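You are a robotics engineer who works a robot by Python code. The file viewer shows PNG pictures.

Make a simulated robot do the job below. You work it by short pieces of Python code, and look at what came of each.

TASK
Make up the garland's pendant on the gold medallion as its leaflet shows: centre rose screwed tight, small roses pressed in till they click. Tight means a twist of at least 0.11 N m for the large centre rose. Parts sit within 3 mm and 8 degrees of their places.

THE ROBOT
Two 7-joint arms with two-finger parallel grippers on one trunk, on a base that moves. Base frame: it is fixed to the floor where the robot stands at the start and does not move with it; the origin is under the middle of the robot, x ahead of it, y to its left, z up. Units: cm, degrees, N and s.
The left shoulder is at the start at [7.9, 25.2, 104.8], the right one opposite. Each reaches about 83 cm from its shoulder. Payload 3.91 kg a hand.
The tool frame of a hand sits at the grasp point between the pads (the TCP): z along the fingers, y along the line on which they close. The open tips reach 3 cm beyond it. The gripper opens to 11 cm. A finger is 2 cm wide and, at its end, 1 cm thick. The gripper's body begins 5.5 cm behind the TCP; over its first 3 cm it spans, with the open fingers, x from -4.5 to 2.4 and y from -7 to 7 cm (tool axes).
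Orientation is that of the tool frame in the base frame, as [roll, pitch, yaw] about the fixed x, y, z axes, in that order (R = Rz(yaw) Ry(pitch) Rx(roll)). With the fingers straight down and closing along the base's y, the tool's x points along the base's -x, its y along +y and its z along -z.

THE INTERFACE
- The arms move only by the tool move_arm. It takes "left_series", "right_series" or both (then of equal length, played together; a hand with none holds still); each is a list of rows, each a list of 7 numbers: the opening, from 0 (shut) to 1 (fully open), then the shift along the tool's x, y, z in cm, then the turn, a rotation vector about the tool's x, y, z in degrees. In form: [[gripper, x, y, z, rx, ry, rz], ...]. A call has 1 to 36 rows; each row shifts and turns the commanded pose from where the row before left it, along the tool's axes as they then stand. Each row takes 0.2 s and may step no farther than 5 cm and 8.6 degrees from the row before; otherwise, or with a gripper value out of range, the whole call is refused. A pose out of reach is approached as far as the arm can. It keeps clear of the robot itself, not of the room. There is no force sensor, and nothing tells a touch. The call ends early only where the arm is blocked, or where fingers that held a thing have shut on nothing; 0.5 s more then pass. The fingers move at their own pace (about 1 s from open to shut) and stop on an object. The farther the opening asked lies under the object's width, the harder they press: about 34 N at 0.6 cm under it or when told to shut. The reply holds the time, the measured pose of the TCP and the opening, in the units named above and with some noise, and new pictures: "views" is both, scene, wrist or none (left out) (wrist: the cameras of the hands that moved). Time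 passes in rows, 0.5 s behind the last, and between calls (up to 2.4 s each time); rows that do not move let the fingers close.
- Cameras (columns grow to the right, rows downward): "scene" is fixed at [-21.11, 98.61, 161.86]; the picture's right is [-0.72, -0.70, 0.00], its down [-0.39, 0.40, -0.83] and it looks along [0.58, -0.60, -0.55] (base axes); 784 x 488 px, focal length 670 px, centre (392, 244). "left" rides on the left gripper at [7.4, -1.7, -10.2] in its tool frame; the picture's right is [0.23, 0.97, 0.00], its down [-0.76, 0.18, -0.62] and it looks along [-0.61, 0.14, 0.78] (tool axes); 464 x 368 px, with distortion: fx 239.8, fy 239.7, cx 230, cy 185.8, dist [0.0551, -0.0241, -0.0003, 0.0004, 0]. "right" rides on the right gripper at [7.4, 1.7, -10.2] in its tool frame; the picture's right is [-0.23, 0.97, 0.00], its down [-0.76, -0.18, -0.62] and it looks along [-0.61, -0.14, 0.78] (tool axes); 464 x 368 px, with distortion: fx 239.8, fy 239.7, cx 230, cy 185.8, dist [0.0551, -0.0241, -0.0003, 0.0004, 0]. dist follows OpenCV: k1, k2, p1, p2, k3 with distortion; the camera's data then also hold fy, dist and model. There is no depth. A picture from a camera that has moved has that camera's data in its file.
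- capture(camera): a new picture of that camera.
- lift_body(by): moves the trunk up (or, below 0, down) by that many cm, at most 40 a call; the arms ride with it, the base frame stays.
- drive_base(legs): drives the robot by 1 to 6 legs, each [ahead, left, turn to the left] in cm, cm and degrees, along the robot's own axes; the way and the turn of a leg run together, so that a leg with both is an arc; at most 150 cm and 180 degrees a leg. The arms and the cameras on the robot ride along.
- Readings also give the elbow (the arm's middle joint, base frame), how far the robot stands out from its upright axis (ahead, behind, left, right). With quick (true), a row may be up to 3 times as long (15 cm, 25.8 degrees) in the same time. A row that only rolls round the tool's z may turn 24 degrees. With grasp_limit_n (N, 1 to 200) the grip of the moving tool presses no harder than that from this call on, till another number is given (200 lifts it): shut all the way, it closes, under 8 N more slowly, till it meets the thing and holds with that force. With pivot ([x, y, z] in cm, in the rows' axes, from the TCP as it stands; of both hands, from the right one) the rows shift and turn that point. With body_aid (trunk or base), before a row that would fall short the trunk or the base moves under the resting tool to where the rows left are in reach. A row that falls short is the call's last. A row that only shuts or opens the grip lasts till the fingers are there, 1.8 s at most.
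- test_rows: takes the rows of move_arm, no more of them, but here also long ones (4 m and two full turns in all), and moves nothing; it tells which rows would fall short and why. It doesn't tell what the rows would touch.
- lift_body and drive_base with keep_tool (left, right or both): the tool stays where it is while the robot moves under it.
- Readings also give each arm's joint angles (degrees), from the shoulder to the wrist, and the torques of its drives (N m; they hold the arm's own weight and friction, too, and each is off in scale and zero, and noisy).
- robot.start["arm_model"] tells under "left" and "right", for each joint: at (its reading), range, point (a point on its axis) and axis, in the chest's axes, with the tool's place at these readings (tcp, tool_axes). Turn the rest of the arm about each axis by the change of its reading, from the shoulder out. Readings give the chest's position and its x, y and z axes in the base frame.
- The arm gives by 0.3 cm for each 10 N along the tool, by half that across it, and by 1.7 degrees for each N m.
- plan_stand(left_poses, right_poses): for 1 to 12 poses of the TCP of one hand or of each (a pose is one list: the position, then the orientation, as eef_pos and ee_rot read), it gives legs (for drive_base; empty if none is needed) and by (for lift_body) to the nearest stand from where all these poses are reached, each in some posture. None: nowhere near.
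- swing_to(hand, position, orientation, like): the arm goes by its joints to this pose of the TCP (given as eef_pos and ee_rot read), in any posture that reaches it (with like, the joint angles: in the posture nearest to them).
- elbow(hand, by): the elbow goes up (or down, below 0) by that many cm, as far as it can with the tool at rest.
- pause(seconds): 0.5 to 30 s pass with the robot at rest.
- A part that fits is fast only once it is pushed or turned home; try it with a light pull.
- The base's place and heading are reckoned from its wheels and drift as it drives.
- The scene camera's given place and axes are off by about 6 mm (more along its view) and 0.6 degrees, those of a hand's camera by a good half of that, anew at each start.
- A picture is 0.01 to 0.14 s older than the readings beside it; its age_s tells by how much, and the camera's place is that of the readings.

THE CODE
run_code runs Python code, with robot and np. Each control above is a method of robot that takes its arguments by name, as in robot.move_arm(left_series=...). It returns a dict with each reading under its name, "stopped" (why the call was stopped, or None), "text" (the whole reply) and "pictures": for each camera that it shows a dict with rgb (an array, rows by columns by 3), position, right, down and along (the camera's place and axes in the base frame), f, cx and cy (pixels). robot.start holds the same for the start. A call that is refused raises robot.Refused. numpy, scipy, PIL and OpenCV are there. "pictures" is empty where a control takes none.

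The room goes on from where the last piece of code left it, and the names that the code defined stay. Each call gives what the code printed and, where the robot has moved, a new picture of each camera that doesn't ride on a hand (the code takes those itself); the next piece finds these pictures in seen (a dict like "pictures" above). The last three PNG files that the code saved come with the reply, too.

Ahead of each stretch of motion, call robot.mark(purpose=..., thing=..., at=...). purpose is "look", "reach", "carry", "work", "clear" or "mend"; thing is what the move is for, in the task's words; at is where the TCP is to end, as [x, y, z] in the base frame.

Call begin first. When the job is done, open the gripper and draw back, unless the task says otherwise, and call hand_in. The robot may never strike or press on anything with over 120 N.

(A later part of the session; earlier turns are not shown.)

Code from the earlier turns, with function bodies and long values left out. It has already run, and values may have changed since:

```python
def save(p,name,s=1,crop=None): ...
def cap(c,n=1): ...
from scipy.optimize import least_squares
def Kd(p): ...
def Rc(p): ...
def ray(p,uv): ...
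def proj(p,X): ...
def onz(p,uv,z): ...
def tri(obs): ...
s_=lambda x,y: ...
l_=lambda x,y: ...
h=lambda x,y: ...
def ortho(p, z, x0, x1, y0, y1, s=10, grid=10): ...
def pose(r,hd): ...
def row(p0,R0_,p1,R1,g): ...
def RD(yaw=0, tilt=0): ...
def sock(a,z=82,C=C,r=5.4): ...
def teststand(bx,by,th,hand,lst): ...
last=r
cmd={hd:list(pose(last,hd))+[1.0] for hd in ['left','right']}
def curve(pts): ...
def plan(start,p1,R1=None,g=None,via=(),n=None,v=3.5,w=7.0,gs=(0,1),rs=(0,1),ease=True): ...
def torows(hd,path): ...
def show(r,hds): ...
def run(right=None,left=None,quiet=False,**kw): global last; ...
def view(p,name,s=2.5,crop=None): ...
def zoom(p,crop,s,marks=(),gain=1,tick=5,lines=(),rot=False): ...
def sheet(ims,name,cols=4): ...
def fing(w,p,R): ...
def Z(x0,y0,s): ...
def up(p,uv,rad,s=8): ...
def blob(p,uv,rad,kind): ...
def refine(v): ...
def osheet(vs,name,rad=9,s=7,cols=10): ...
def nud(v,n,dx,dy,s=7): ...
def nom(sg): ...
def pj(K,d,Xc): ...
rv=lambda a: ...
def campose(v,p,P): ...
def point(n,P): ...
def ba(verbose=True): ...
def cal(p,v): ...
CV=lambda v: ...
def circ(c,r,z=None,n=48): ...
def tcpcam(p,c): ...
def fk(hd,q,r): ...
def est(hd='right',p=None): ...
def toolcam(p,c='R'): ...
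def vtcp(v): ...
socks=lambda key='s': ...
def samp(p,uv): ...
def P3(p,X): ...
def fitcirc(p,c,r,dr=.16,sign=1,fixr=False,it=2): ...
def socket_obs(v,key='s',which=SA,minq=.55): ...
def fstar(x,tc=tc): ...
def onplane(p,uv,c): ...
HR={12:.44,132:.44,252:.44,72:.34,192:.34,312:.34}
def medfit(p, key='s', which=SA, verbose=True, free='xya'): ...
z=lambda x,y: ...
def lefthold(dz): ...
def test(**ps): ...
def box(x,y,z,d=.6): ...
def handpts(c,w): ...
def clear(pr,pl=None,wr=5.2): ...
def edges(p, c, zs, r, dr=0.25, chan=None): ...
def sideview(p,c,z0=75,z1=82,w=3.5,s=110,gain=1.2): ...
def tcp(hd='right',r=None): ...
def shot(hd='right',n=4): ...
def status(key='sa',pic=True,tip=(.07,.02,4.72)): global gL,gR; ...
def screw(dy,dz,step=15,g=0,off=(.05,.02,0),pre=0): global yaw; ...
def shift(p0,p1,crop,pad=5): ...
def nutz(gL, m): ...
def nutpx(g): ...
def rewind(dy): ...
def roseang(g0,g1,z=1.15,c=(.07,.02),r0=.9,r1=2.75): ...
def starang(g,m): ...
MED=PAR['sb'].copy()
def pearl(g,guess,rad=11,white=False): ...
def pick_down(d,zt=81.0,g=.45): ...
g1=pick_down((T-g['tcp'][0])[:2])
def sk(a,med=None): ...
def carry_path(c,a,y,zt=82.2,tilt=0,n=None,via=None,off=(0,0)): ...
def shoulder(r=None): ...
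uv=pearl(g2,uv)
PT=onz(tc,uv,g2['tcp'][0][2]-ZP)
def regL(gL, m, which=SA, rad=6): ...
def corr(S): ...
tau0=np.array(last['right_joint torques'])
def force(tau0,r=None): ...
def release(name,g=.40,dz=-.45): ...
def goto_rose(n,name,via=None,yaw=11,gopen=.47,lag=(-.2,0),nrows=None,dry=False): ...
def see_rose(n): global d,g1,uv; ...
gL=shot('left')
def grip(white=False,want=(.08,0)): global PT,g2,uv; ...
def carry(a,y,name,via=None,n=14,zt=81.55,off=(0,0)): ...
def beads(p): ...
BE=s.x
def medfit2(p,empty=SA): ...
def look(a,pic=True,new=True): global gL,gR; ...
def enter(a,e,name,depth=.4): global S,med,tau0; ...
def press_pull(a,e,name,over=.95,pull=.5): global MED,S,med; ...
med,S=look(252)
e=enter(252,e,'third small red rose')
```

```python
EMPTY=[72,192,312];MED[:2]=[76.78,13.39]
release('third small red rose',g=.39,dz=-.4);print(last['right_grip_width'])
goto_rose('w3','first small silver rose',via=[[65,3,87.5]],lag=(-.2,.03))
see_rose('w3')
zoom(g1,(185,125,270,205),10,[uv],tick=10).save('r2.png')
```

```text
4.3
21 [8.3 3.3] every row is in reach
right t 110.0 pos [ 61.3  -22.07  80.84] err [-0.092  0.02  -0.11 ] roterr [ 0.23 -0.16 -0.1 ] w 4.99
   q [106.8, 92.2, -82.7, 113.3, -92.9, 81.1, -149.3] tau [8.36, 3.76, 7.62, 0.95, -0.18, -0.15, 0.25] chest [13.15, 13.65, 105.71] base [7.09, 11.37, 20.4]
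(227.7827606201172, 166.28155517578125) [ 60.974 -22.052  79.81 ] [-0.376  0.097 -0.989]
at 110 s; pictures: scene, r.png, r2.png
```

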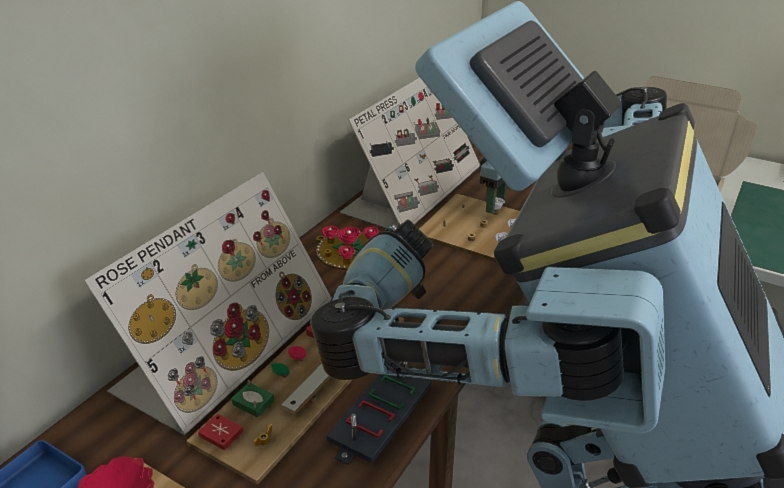

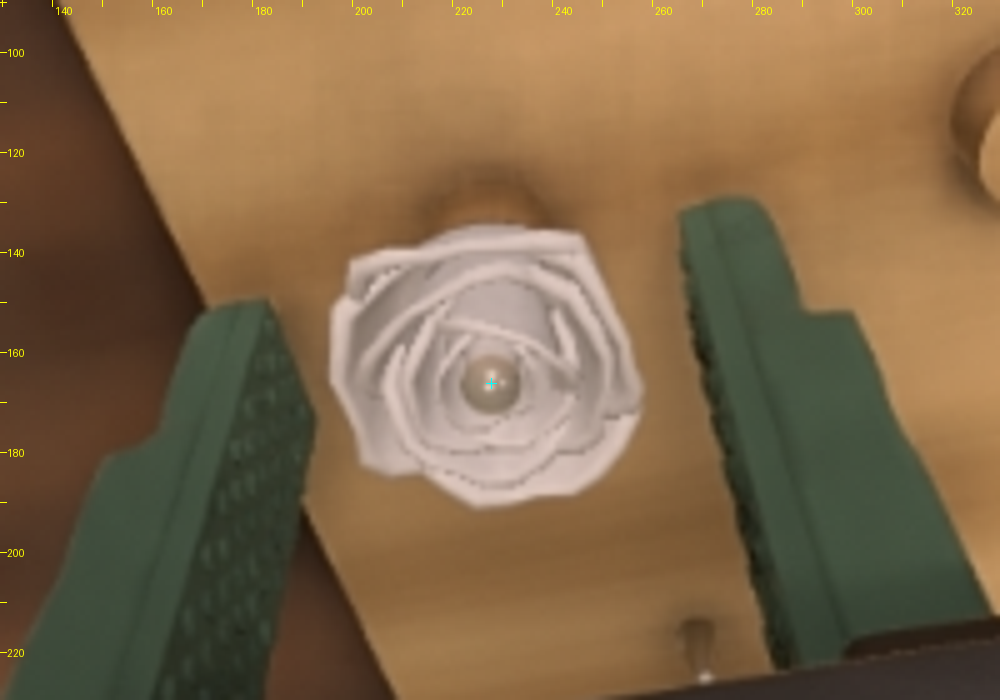

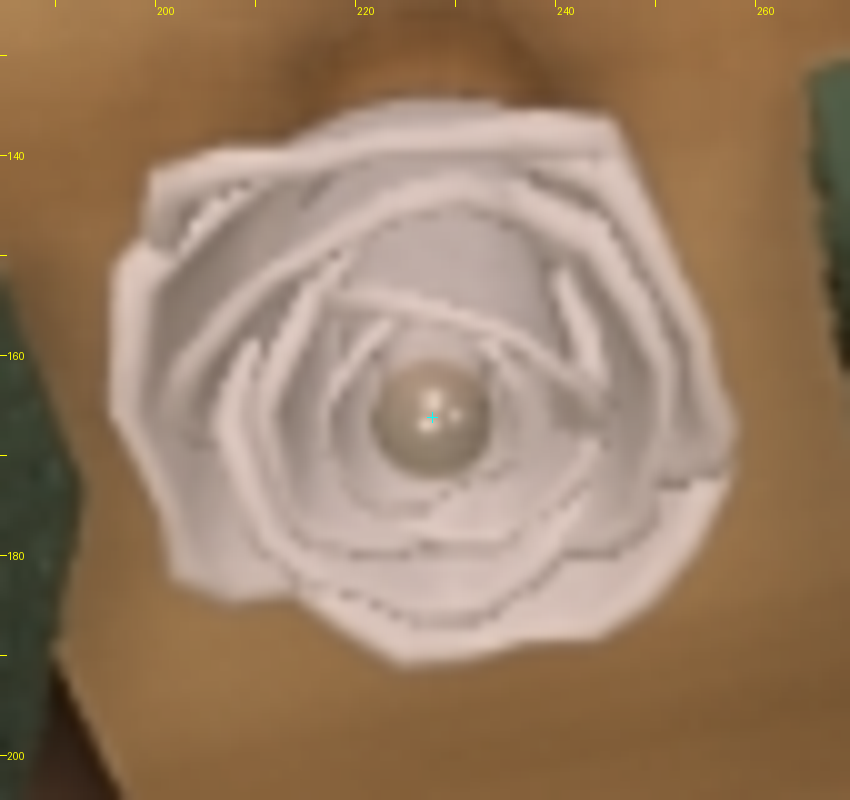

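```python
grip(white=True)
S=sk(312)
via=[[66,4,88.5],[S[0],S[1],88.5],[S[0],S[1],85]]
print(np.array([q[0] for q in carry_path(cmd['right'],312,-73,zt=81.55,n=18,via=via)])[-8:],S)
carry(312,-73,'first small silver rose',via=via,n=18)
med,S=look(312);e=corr(S)
print(edges(gL,S,[77.6,77.8],.3,.25),edges(gL,S,[75.9,76.2],.9,.25)[0])
```

```text
w 3.38 pearl (226.45187377929688, 169.8563690185547) in tool [0.097 0.02  1.044]
[[70.178  4.907 88.473]
 [73.26   6.644 88.5  ]
 [76.598  7.859 88.365]
 [79.747  9.006 87.611]
 [80.339  9.222 85.106]
 [80.339  9.222 83.13 ]
 [80.339  9.222 81.945]
 [80.339  9.222 81.55 ]] [80.339  9.222 76.54 ]
[9.2 2.9] every row is in reach
right t 115.4 pos [80.43  9.18 81.68] err [ 0.091 -0.042  0.13 ] roterr [-0.01 -0.32 -0.3 ] w 3.42
   q [115.9, 27.5, -82.8, 53.3, -97.5, 89.0, -61.0] tau [23.77, 1.08, 5.85, 0.78, -0.18, -0.14, 0.28] chest [13.19, 13.61, 105.9] base [7.09, 11.37, 20.4]
medallion [76.887 13.392 76.536 -1.488] beads 2 sockets [192] res 0.02
tcp [80.366  9.127 81.585] lag [ 0.027 -0.094  0.035] socket [80.448  9.225 76.536] in tool [0.067 0.082 5.049]
to go [ 0.071 -0.009 -0.755]
(array([[77.6  ,  0.204,  0.287],
       [77.8  ,  0.146,  0.246]]), array([0.375, 0.927, 0.   ])) [[75.9   -0.125  0.983]
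 [76.2   -0.129  0.971]]
at 115 s; pictures: scene, r2.png, r.png, l.png
```

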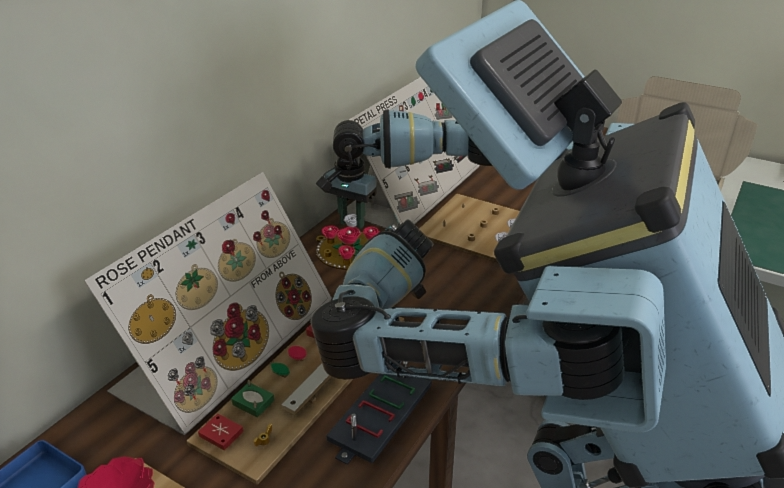

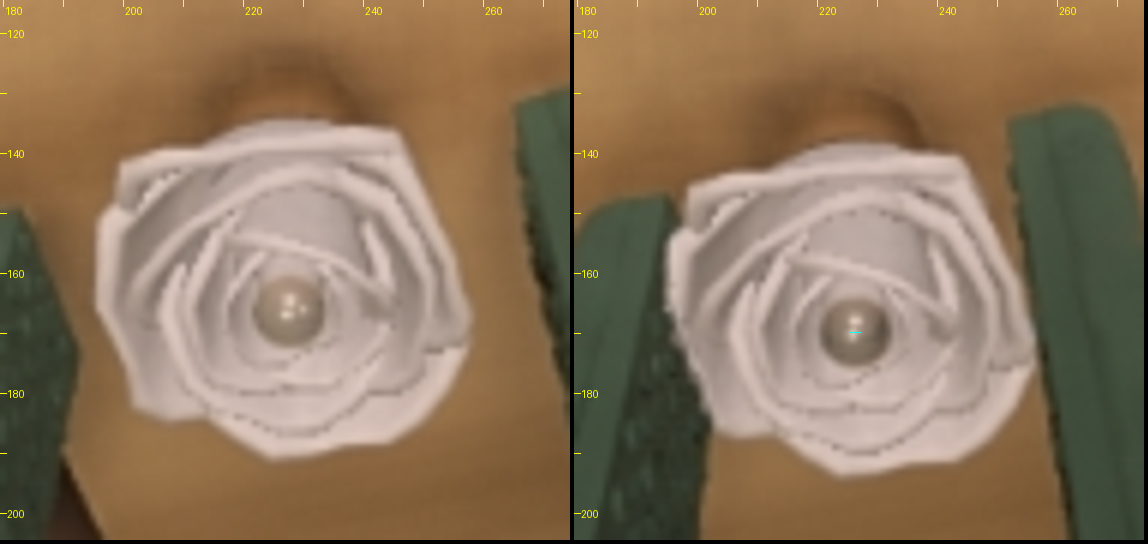

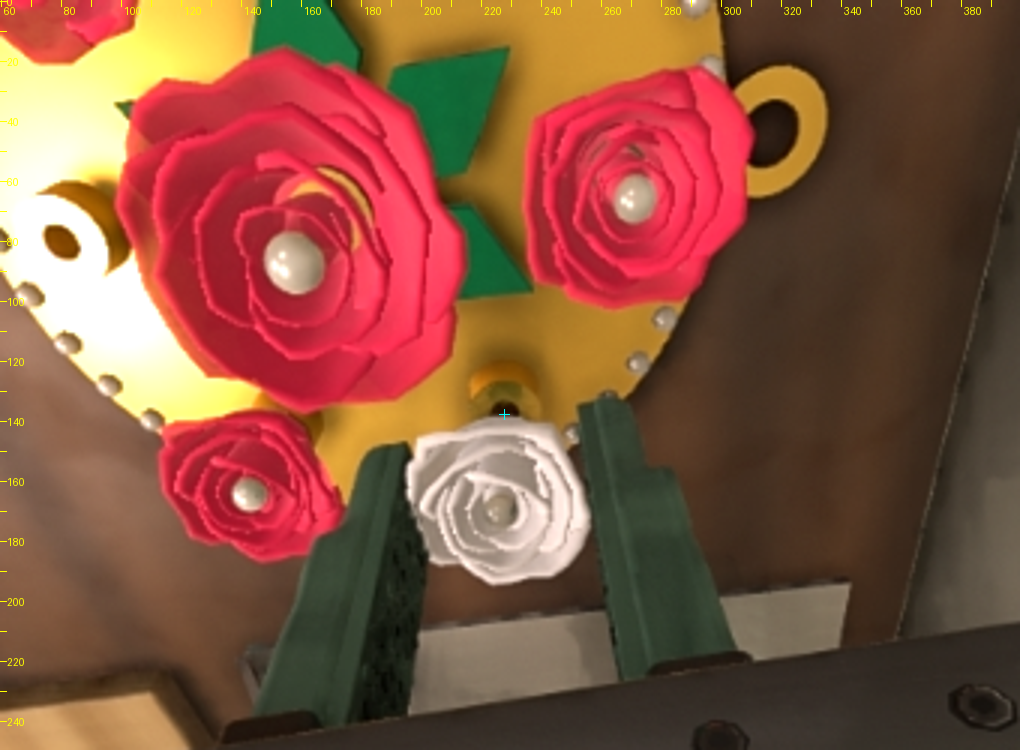

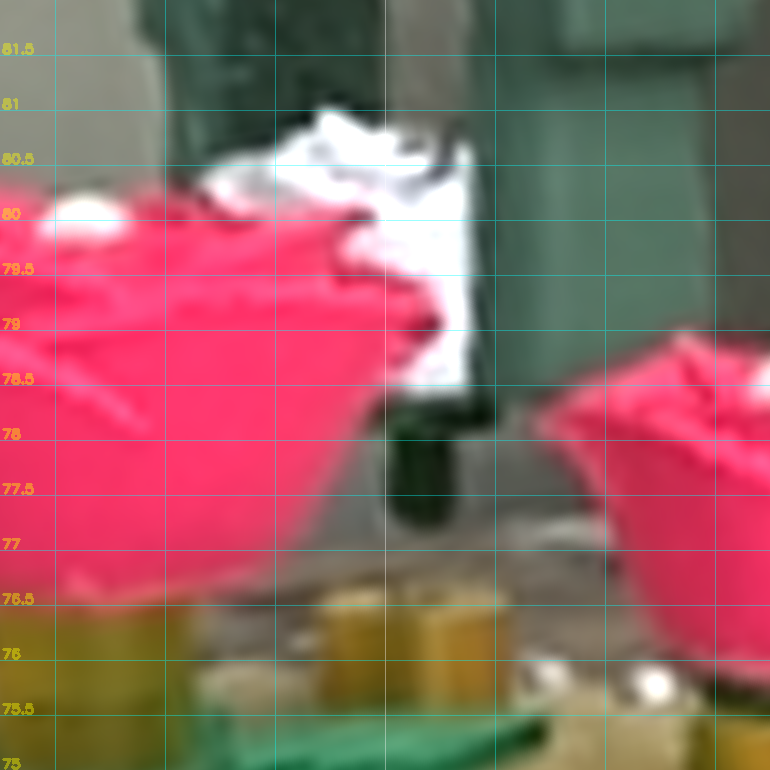

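```python
def medfit3(p,placed):
    med=medfit2(p,EMPTY);X=[];b=[];w=[]
    for a in [None]+placed:
        q=np.array([0,0,3.68]) if a is None else np.array([5.481*np.cos(np.radians(a)),5.481*np.sin(np.radians(a)),2.32])
        uv0=proj(p,med[:3]+rv([0,0,med[4]])@q)
        if 14<uv0[0]<450 and 14<uv0[1]<225:
            u1=blob(p,uv0,17,'pearl')
            if u1 is not uv0: X.append(q);b.append(u1);w.append(1)
    for uv0 in beads(p):
        Y=onz(p,uv0,med[2]-1)-med[:3]
        if abs(np.hypot(*Y[:2])-BE[0])<.25:
            k=np.radians(np.round((np.degrees(np.arctan2(Y[1],Y[0]))-12-med[4])/9)*9+12);X.append([BE[0]*np.cos(k),BE[0]*np.sin(k),-1]);b.append(uv0);w.append(1)
    for a in EMPTY:
        uv0=proj(p,sk(a,med))
        if not(8<uv0[0]<456 and 8<uv0[1]<250): continue
        cc,r,q=fitcirc(p,sk(a,med),HR[a],dr=.15,fixr=True)
        print(a,cc-sk(a,med),q)
        if q>.7: X.append([5.481*np.cos(np.radians(a)),5.481*np.sin(np.radians(a)),0]);b.append(proj(p,cc));w.append(2)
    X=np.array(X);b=np.array(b);w=np.array(w)[:,None]
    s=least_squares(lambda x:((P3(p,x[:3]+X@rv([0,0,x[3]]).T)-b)*w).ravel(),med[[0,1,2,4]],loss='soft_l1',f_scale=.3);print(s.x,s.fun.round(1))
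    return np.array([*s.x[:3],5.481,s.x[3]])
med=medfit3(gR,[12,132,252]);S=sk(312,med);e=corr(S)
l=np.array([.375,.927,0])
print(edges(gL,S-.28*l,[77.5,77.7],.3,.18)[0],edges(gL,S-.28*l,[76.0,76.2,76.35],.9,.18)[0])
zoom(gR,(195,105,260,160),12,lines=[proj(gR,circ(S,.34)),proj(gR,circ(S,.89)),proj(gR,circ(S-[0,0,1.05],.89))],gain=1.6).save('r.png')
```

```text
medallion [76.887 13.392 76.536 -1.488] beads 2 sockets [192] res 0.02
192 [-0.001  0.001  0.   ] 1.0
312 [ 0.004 -0.001  0.   ] 0.6666666666666666
[76.9   13.397 76.555 -1.539] [-0.8  1.4 -0.1 -0.1  0.6 -0.5  0.2  0.2  0.1  0.1  0.  -0.1]
to go [ 0.079 -0.007 -0.735]
[[77.5   -0.054  0.306]
 [77.7   -0.057  0.303]] [[76.    -0.021  0.867]
 [76.2    0.027  0.873]
 [76.35   0.021  0.927]]
at 115 s; pictures: r.png
```

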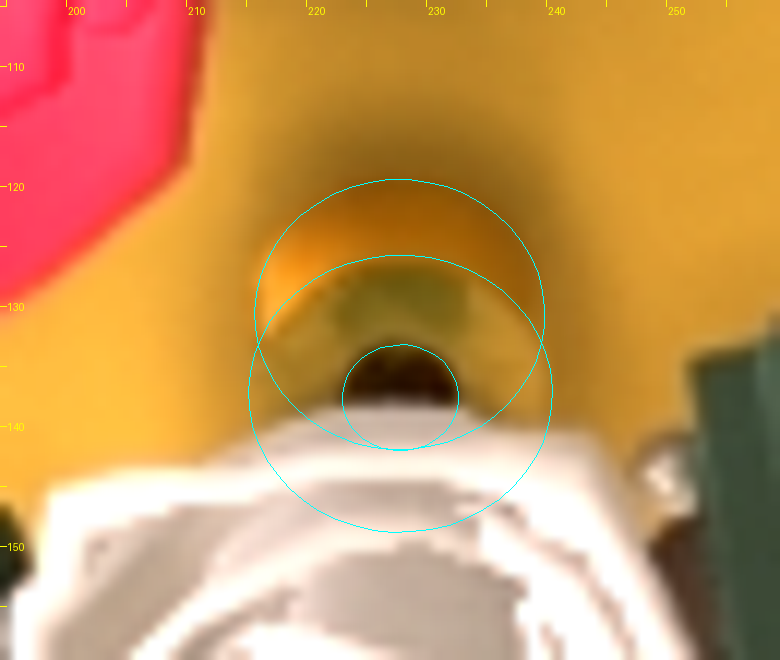

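```python
PLACED=[12,132,252]
import io,contextlib
def look(a,pic=True,new=True):
    global gR,gL
    if new: gR=shot('right');gL=shot('left')
    t,Rt=gR['tcp']
    with contextlib.redirect_stdout(io.StringIO()) as f: med=medfit3(gR,PLACED)
    S=sk(a,med);print('med',med,'|',f.getvalue().splitlines()[0])
    print('tcp',t,'lag',t-cmd['right'][0],'socket',S,'in tool',Rt.inv().apply(S-t))
    if pic:
        zoom(gR,(60,0,400,250),3,[proj(gR,S)],tick=10,gain=1.3).save('r.png');sideview(gL,S,75,82,3.5,110).save('l.png')
    return med,S
PT[0]+=.03;e=corr(S);MED[[0,1,4]]=med[[0,1,4]]
e=enter(312,e,'first small silver rose')
if e[2]>.25 and np.abs(e[:2]).max()<.09: press_pull(312,e,'first small silver rose',pull=.55)
```

```text
to go [ 0.088 -0.036 -0.736]
right t 116.5 pos [80.4  9.1 80.3] err [-0.027 -0.086 -0.114] roterr [ 0.12 -0.38 -0.3 ] w 3.42
   q [114.9, 27.3, -83.0, 52.8, -97.8, 87.8, -61.3] tau [23.13, 0.99, 5.64, 0.93, -0.1, -0.04, 0.25] chest [13.19, 13.61, 105.9] base [7.09, 11.37, 20.4]
med [76.901 13.387 76.585  5.481 -1.535] | medallion [76.882 13.381 76.56  -1.472] beads 2 sockets [192] res 0.05
tcp [80.391  9.123 80.418] lag [-0.036 -0.063  0.003] socket [80.458  9.217 76.585] in tool [0.066 0.072 3.834]
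to go [ 0.065 -0.045  0.461]
pearl (226.46620178222656, 169.32879638671875) force [-0.7 -0.  -0.7]
med [76.966 13.394 76.595  5.481 -1.702] | medallion [76.951 13.388 76.573 -1.66 ] beads 2 sockets [192] res 0.06
tcp [80.478  9.164 80.035] lag [ 0.051 -0.021  0.99 ] socket [80.511  9.214 76.595] in tool [0.032 0.035 3.441]
to go [ 0.039 -0.089  0.853]
PRESS pearl (226.40322875976562, 169.39447021484375) force [ -2.4   3.8 -18. ]
med [76.928 13.302 76.785  5.481 -1.759] | medallion [77.013 13.24  76.751 -2.381] beads 3 sockets [192] res 0.19
tcp [80.405  9.095 80.35 ] lag [-0.022 -0.091 -0.195] socket [80.468  9.118 76.785] in tool [0.019 0.048 3.565]
to go [ 0.053 -0.093  0.73 ]
PULL force [-1.1  1.   2. ]
socket moved (array([-1.9,  3. ]), 0.8222383260726929) rose moved (array([-1.3,  2.8]), 0.9866588711738586) table (array([-1.8,  2.7]), 0.9390076994895935)
at 118 s; pictures: scene, l.png, r.png
```

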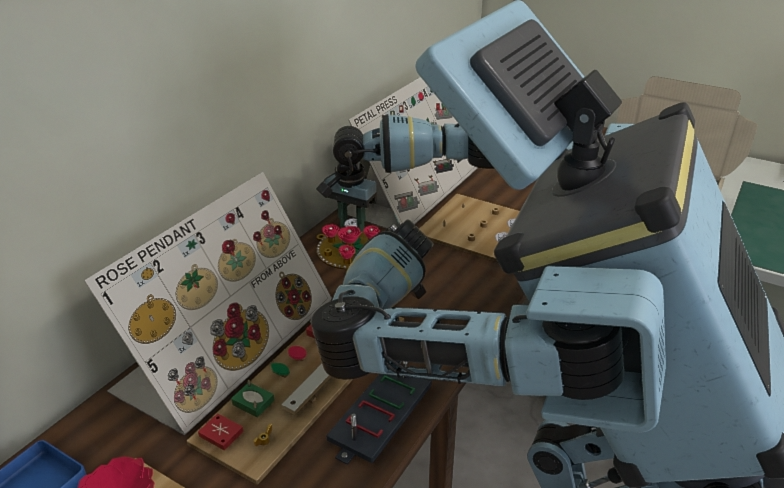

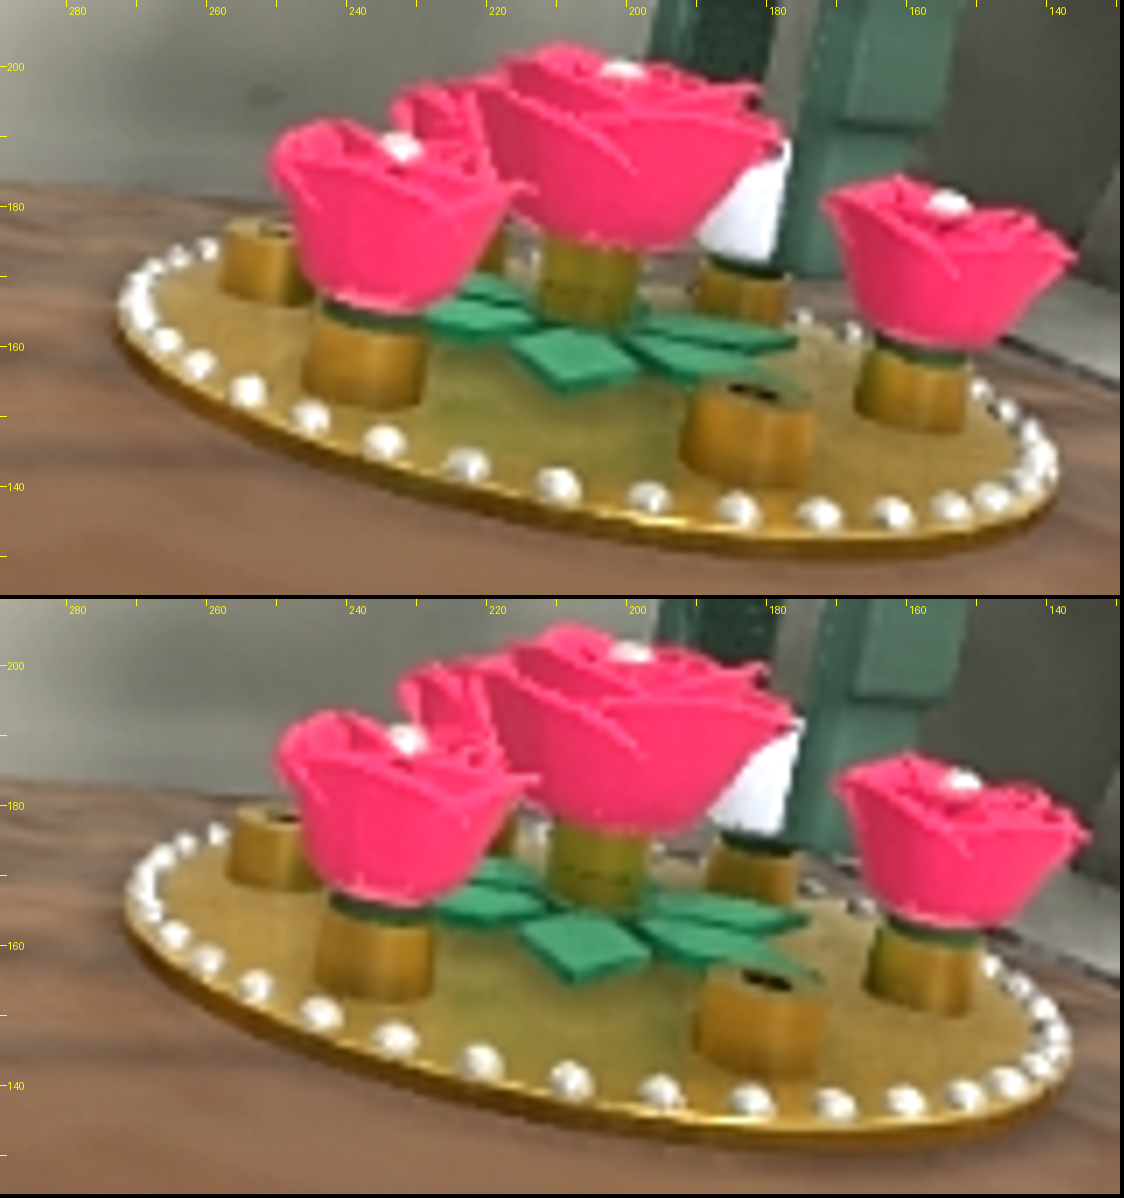

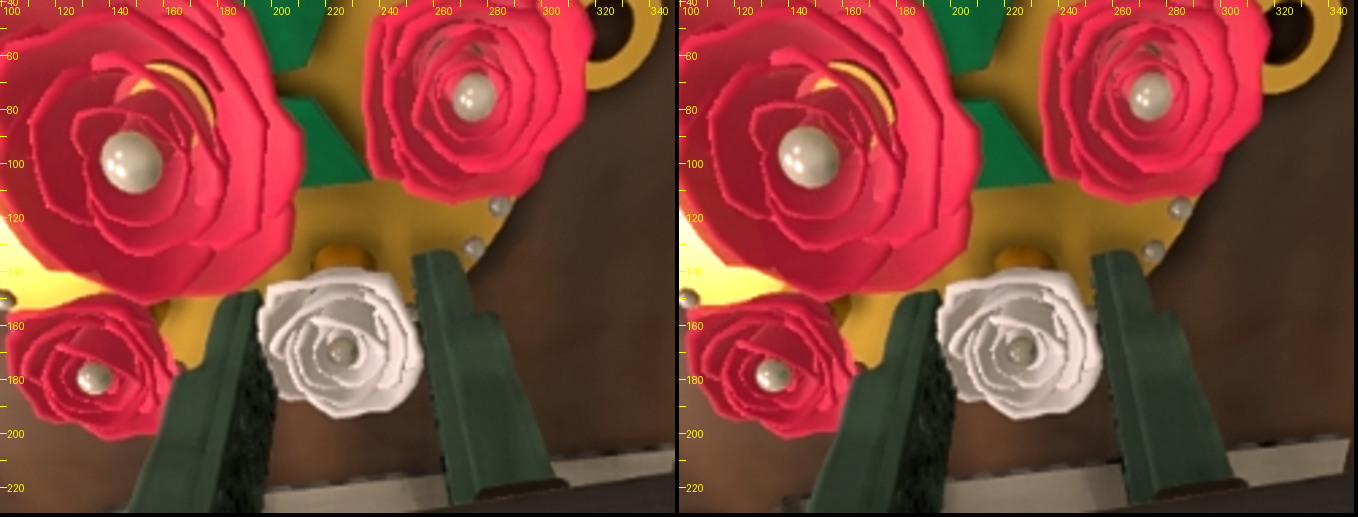

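```python
EMPTY=[72,192];MED[:2]=[76.88,13.33];MED[4]=-1.7
release('first small silver rose',g=.38,dz=-.5);print(last['right_grip_width'])
goto_rose('w2','second small silver rose',via=[[66,4,87.5]],lag=(-.18,.03))
see_rose('w2')
```

```text
4.22
21 [7.8 2.8] every row is in reach
right t 123.6 pos [ 51.83 -17.    80.85] err [-0.146  0.011 -0.1  ] roterr [-0.04  0.2  -0.4 ] w 5.12
   q [111.1, 97.7, -89.6, 135.7, -97.1, 80.9, -131.9] tau [5.34, 2.23, 6.38, 1.36, -0.03, -0.08, 0.27] chest [13.22, 13.64, 105.84] base [7.09, 11.37, 20.4]
(226.32078552246094, 169.34657287597656) [ 51.747 -16.95   79.81 ] [-0.141 -0.004 -1.037]
at 124 s; pictures: scene, r.png
```

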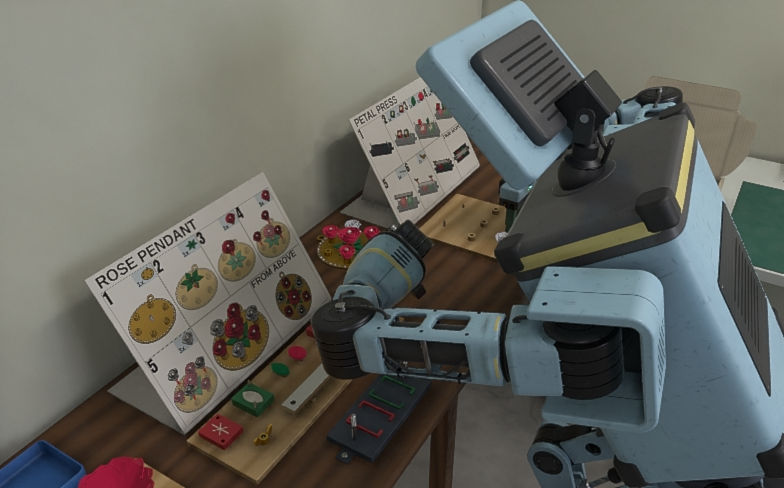

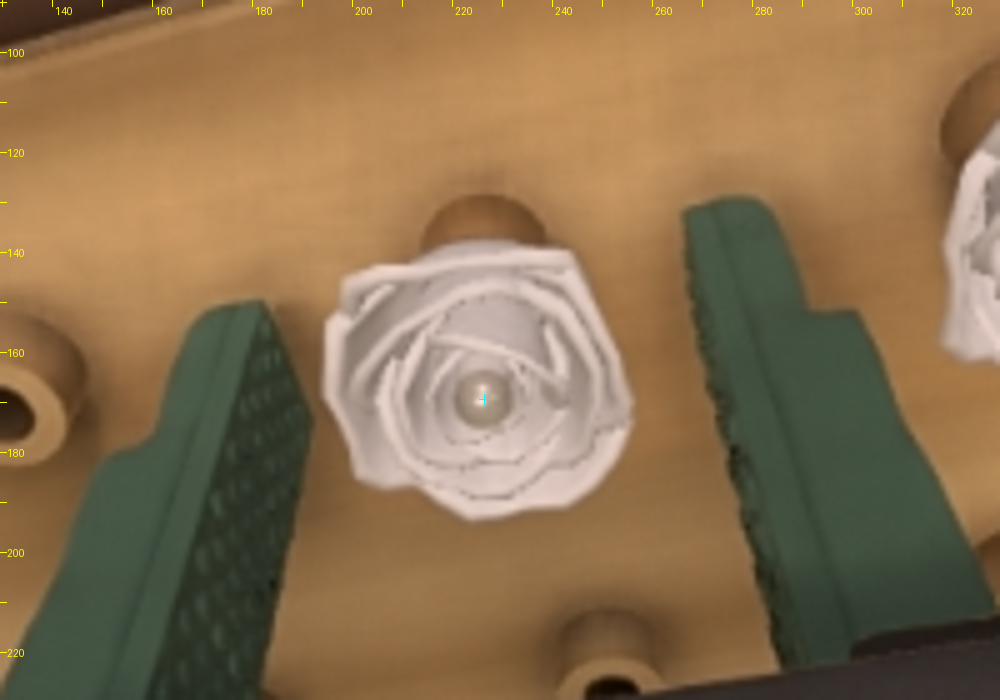

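```python
grip(white=True)
S=sk(72)
via=[[68,6,88.5],[S[0],S[1],88.5],[S[0],S[1],85]]
print(np.array([q[0] for q in carry_path(cmd['right'],72,33,zt=81.55,n=19,via=via)])[[2,3,4,5,-7,-6,-5,-4,-3]],S)
carry(72,33,'second small silver rose',via=via,n=19)
med,S=look(72);e=corr(S)
zoom(gR,(195,105,260,160),10,lines=[proj(gR,circ(S,.34)),proj(gR,circ(S,.89)),proj(gR,circ(S-[0,0,1.05],.89))],gain=1.6).save('r2.png')
```

```text
w 3.41 pearl (226.31166076660156, 169.43386840820312) in tool [0.147 0.024 1.015]
[[ 51.99  -16.992  83.036]
 [ 52.199 -16.692  84.13 ]
 [ 52.967 -15.588  85.497]
 [ 54.371 -13.573  86.62 ]
 [ 73.808  12.762  88.497]
 [ 76.2    15.547  88.328]
 [ 78.377  18.082  87.53 ]
 [ 78.728  18.49   85.033]
 [ 78.728  18.49   83.098]] [78.728 18.49  76.54 ]
[7.4 5.2] every row is in reach
right t 129.2 pos [78.74 18.66 81.64] err [0.012 0.17  0.09 ] roterr [ 0.3  -0.28 -0.1 ] w 3.38
   q [117.5, 13.1, -84.9, 41.5, -96.6, 88.1, -164.4] tau [24.0, 0.6, 4.24, 1.21, -0.07, -0.13, 0.27] chest [13.29, 13.57, 105.71] base [7.09, 11.37, 20.4]
med [76.897 13.14  76.443  5.481 -1.775] | medallion [76.904 13.138 76.413 -1.753] beads 5 sockets [] res 0.08
tcp [78.768 18.58  81.455] lag [ 0.04   0.089 -0.095] socket [78.751 18.298 76.443] in tool [ 0.198 -0.226  5.012]
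to go [ 0.097 -0.235 -0.747]
at 129 s; pictures: scene, r.png, l.png, r2.png
```

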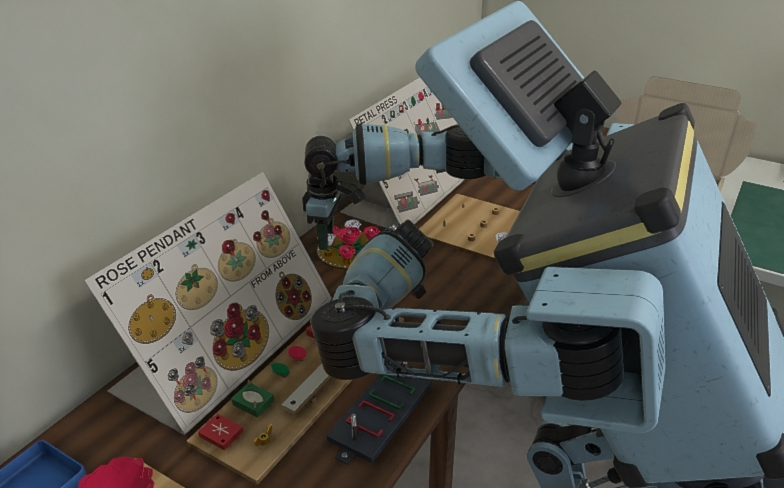

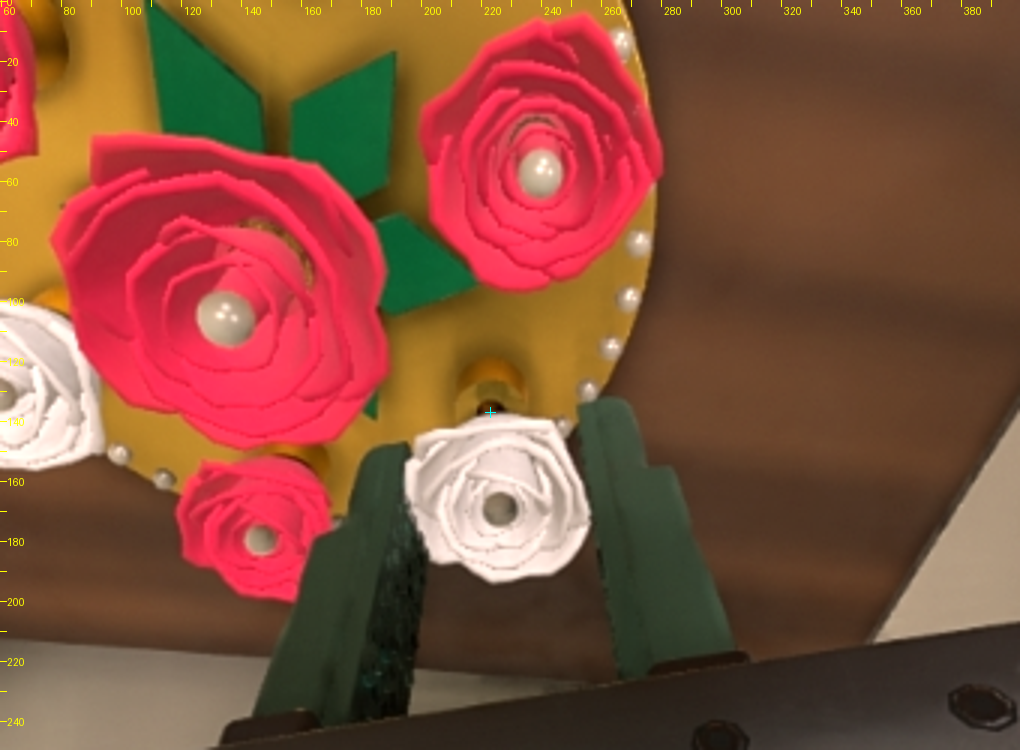

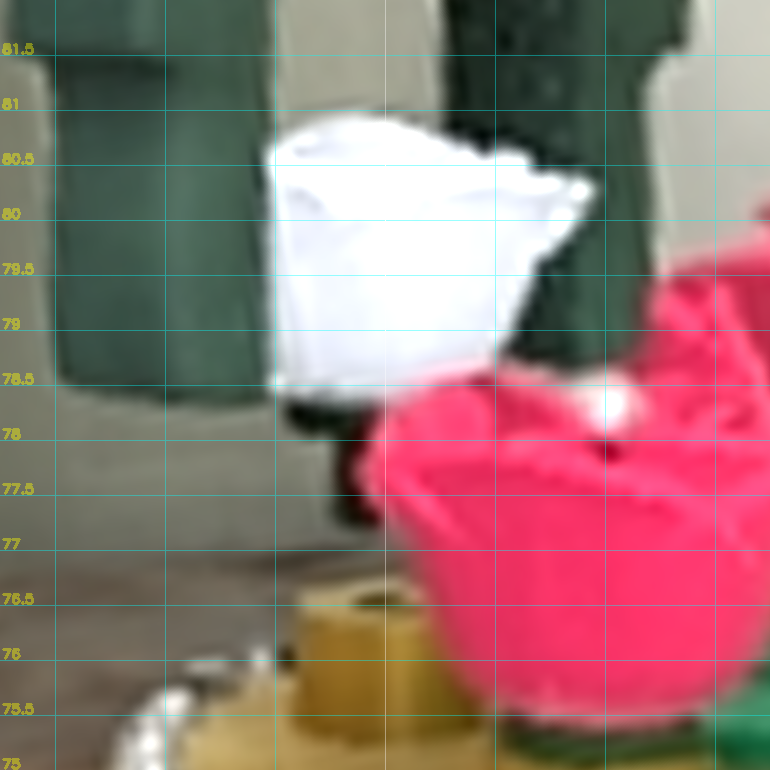

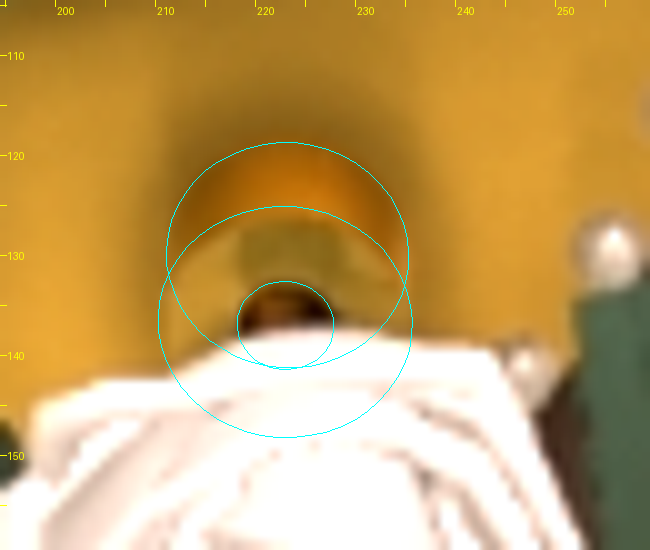

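```python
PT=onz(toolcam(gR),uv,1.07);e=corr(S);MED[[0,1,4]]=med[[0,1,4]]
e=enter(72,e,'second small silver rose')
if e[2]>.25 and np.abs(e[:2]).max()<.1: press_pull(72,e,'second small silver rose',pull=.55)
```

```text
to go [ 0.061 -0.248 -0.692]
right t 130.4 pos [78.77 18.38 80.7 ] err [-0.018  0.138  0.242] roterr [ 0.22 -0.34  0.  ] w 3.38
   q [116.7, 13.6, -85.0, 41.7, -96.7, 87.2, -164.7] tau [21.28, 0.48, 3.98, 0.53, -0.34, 0.03, 0.21] chest [13.26, 13.59, 105.71] base [7.09, 11.37, 20.4]
med [76.918 13.145 76.451  5.481 -1.788] | medallion [76.924 13.148 76.413 -1.789] beads 5 sockets [] res 0.09
tcp [78.845 18.245 80.586] lag [0.056 0.002 0.128] socket [78.773 18.302 76.451] in tool [0.06  0.076 4.134]
to go [0.008 0.078 0.186]
pearl (226.26235961914062, 169.0294952392578) force [ 0.3 -0.9 -3.6]
at 130 s; pictures: scene, r.png, l.png
```

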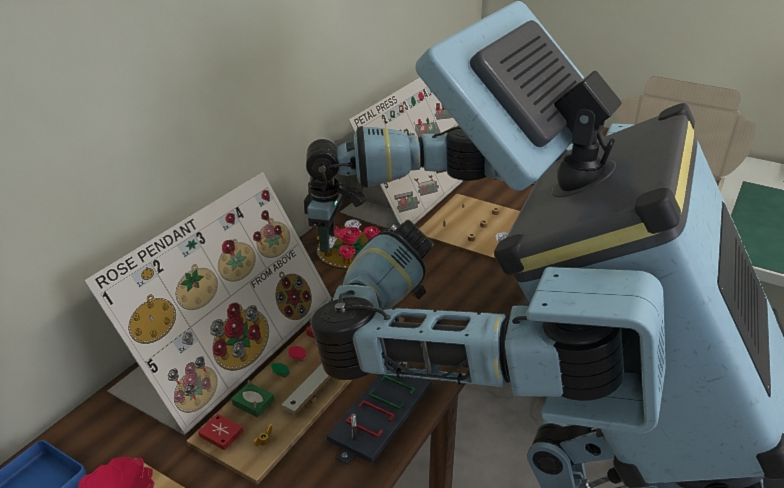

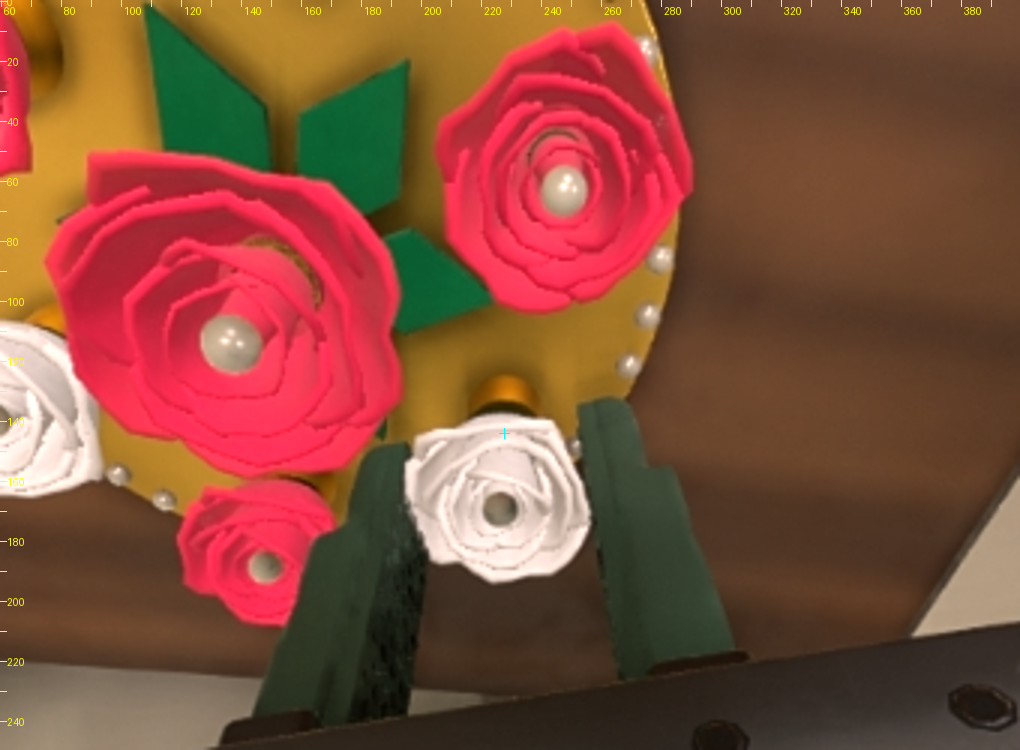

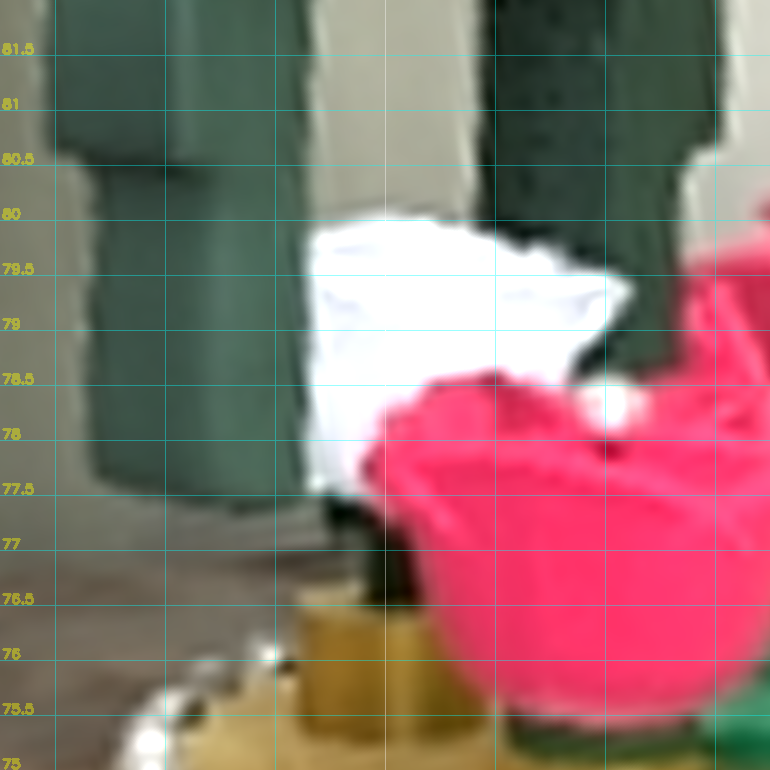

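```python
c=cmd['right'];p=c[0]+[0,.075,0]
run(right=[[p+[0,0,-dz],c[1],0] for dz in(.03,.2)])
med,S=look(72);e=corr(S);print(force(tau0))
if e[2]>.35 and np.abs(e[:2]).max()<.1: press_pull(72,e,'second small silver rose',pull=.55)
```

```text
right t 131.1 pos [78.81 18.32 80.23] err [ 0.022  0.003 -0.028] roterr [ 0.25 -0.2  -0.1 ] w 3.38
   q [116.4, 13.3, -85.1, 41.1, -96.8, 87.0, -165.0] tau [23.78, -0.28, 4.62, 0.37, -0.18, -0.08, 0.17] chest [13.29, 13.58, 105.7] base [7.09, 11.36, 20.4]
med [76.897 13.076 76.412  5.481 -1.91 ] | medallion [76.902 13.063 76.409 -1.823] beads 6 sockets [] res 0.09
tcp [78.869 18.216 80.16 ] lag [ 0.08  -0.101 -0.098] socket [78.763 18.229 76.412] in tool [0.097 0.062 3.748]
to go [-0.015  0.044  0.572]
[ 0.3 -0.1 -0.1]
med [76.899 13.052 76.581  5.481 -1.867] | medallion [76.905 13.039 76.575 -1.793] beads 6 sockets [] res 0.10
tcp [78.858 18.245 80.028] lag [ 0.069 -0.073  1.028] socket [78.762 18.206 76.581] in tool [0.135 0.018 3.445]
to go [-0.03  -0.017  0.874]
PRESS pearl (226.25999450683594, 169.15977478027344) force [  1.1   0.  -16.8]
med [76.883 13.011 76.925  5.481 -1.857] | medallion [76.903 13.04  76.853 -2.004] beads 6 sockets [] res 0.34
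tcp [78.791 18.168 80.407] lag [ 0.002 -0.15  -0.093] socket [78.745 18.166 76.925] in tool [0.065 0.02  3.481]
to go [0.031 0.025 0.839]
PULL force [-0.9 -0.6  4.2]
socket moved (array([-1.1,  4.2]), 0.8988752961158752) rose moved (array([-1.9,  3.6]), 0.9846094846725464) table (array([-1.9,  0.7]), 0.9654639363288879)
at 133 s; pictures: scene, l.png, r.png
```

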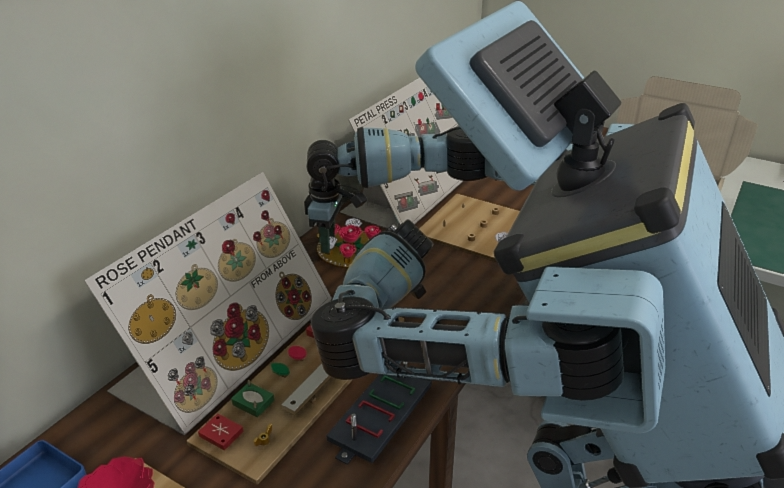

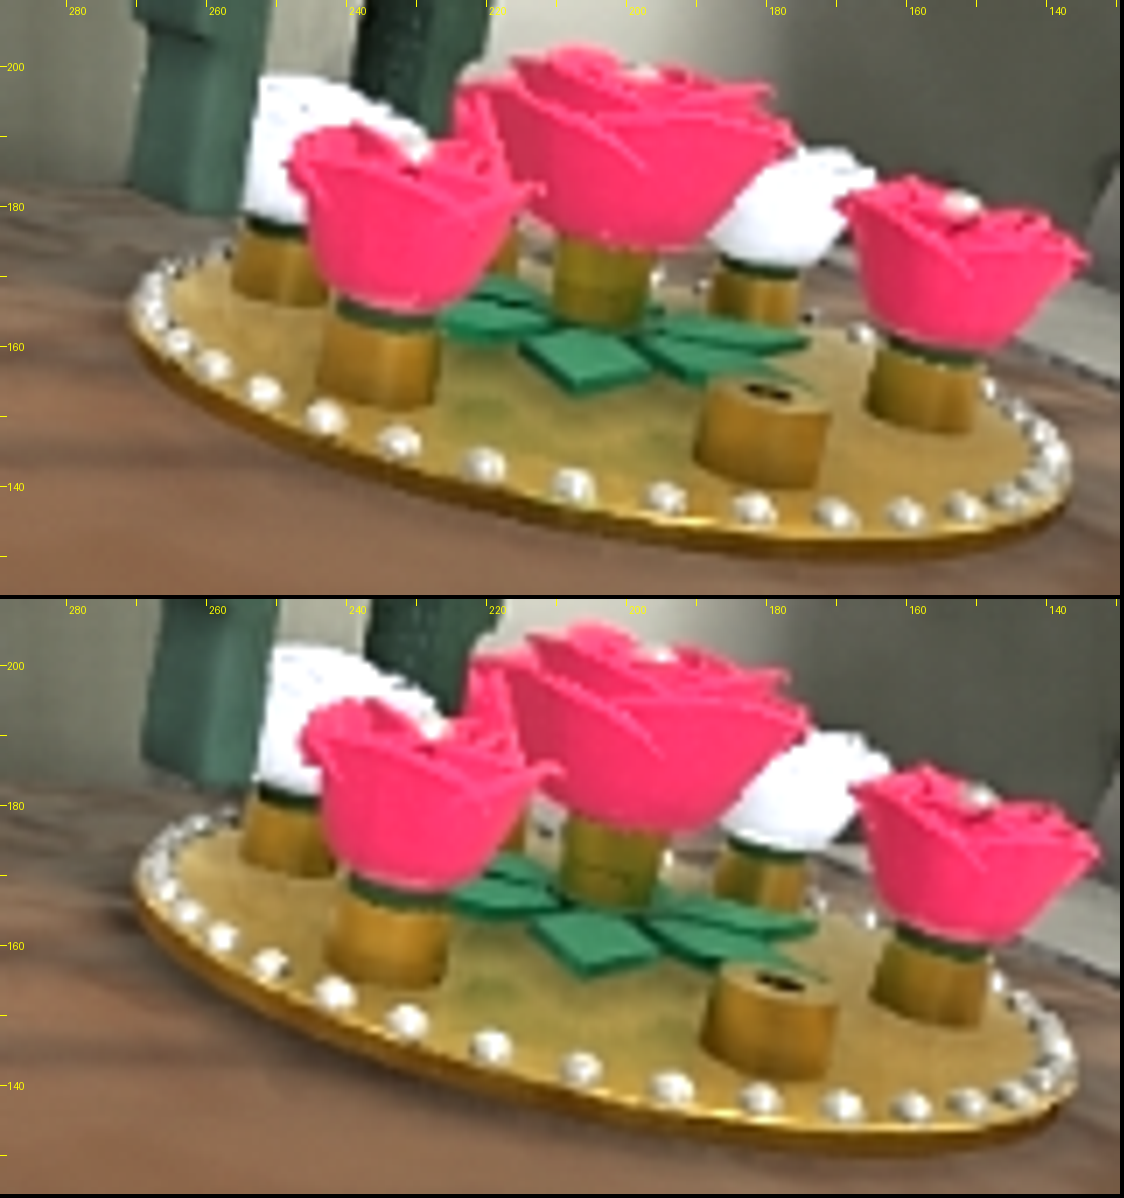

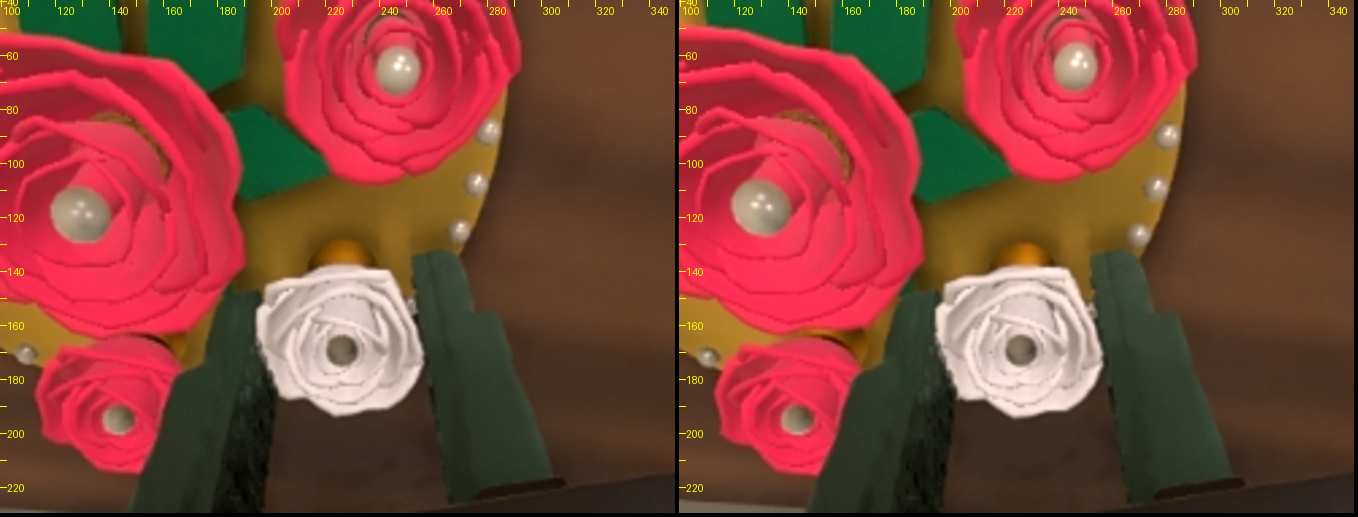

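```python
EMPTY=[192];MED[:2]=[76.88,13.06];MED[4]=-1.85
release('second small silver rose',g=.38,dz=-.5);print(last['right_grip_width'])
goto_rose('w1','third small silver rose',via=[[68,7,87.5]],lag=(-.2,.03))
see_rose('w1')
```

```text
4.2
19 [5.9 5.3] every row is in reach
right t 137.8 pos [ 50.49 -10.19  80.79] err [ 0.051 -0.024 -0.16 ] roterr [ 0.08 -0.39  0.  ] w 5.11
   q [105.9, 86.7, -83.5, 140.6, -99.2, 83.8, -116.4] tau [8.24, 2.61, 5.8, 1.39, 0.03, -0.2, 0.3] chest [13.25, 13.63, 105.79] base [7.09, 11.37, 20.4]
(226.83920288085938, 166.53981018066406) [ 50.238 -10.171  79.81 ] [-0.286  0.034 -1.097]
at 138 s; pictures: scene, r.png
```

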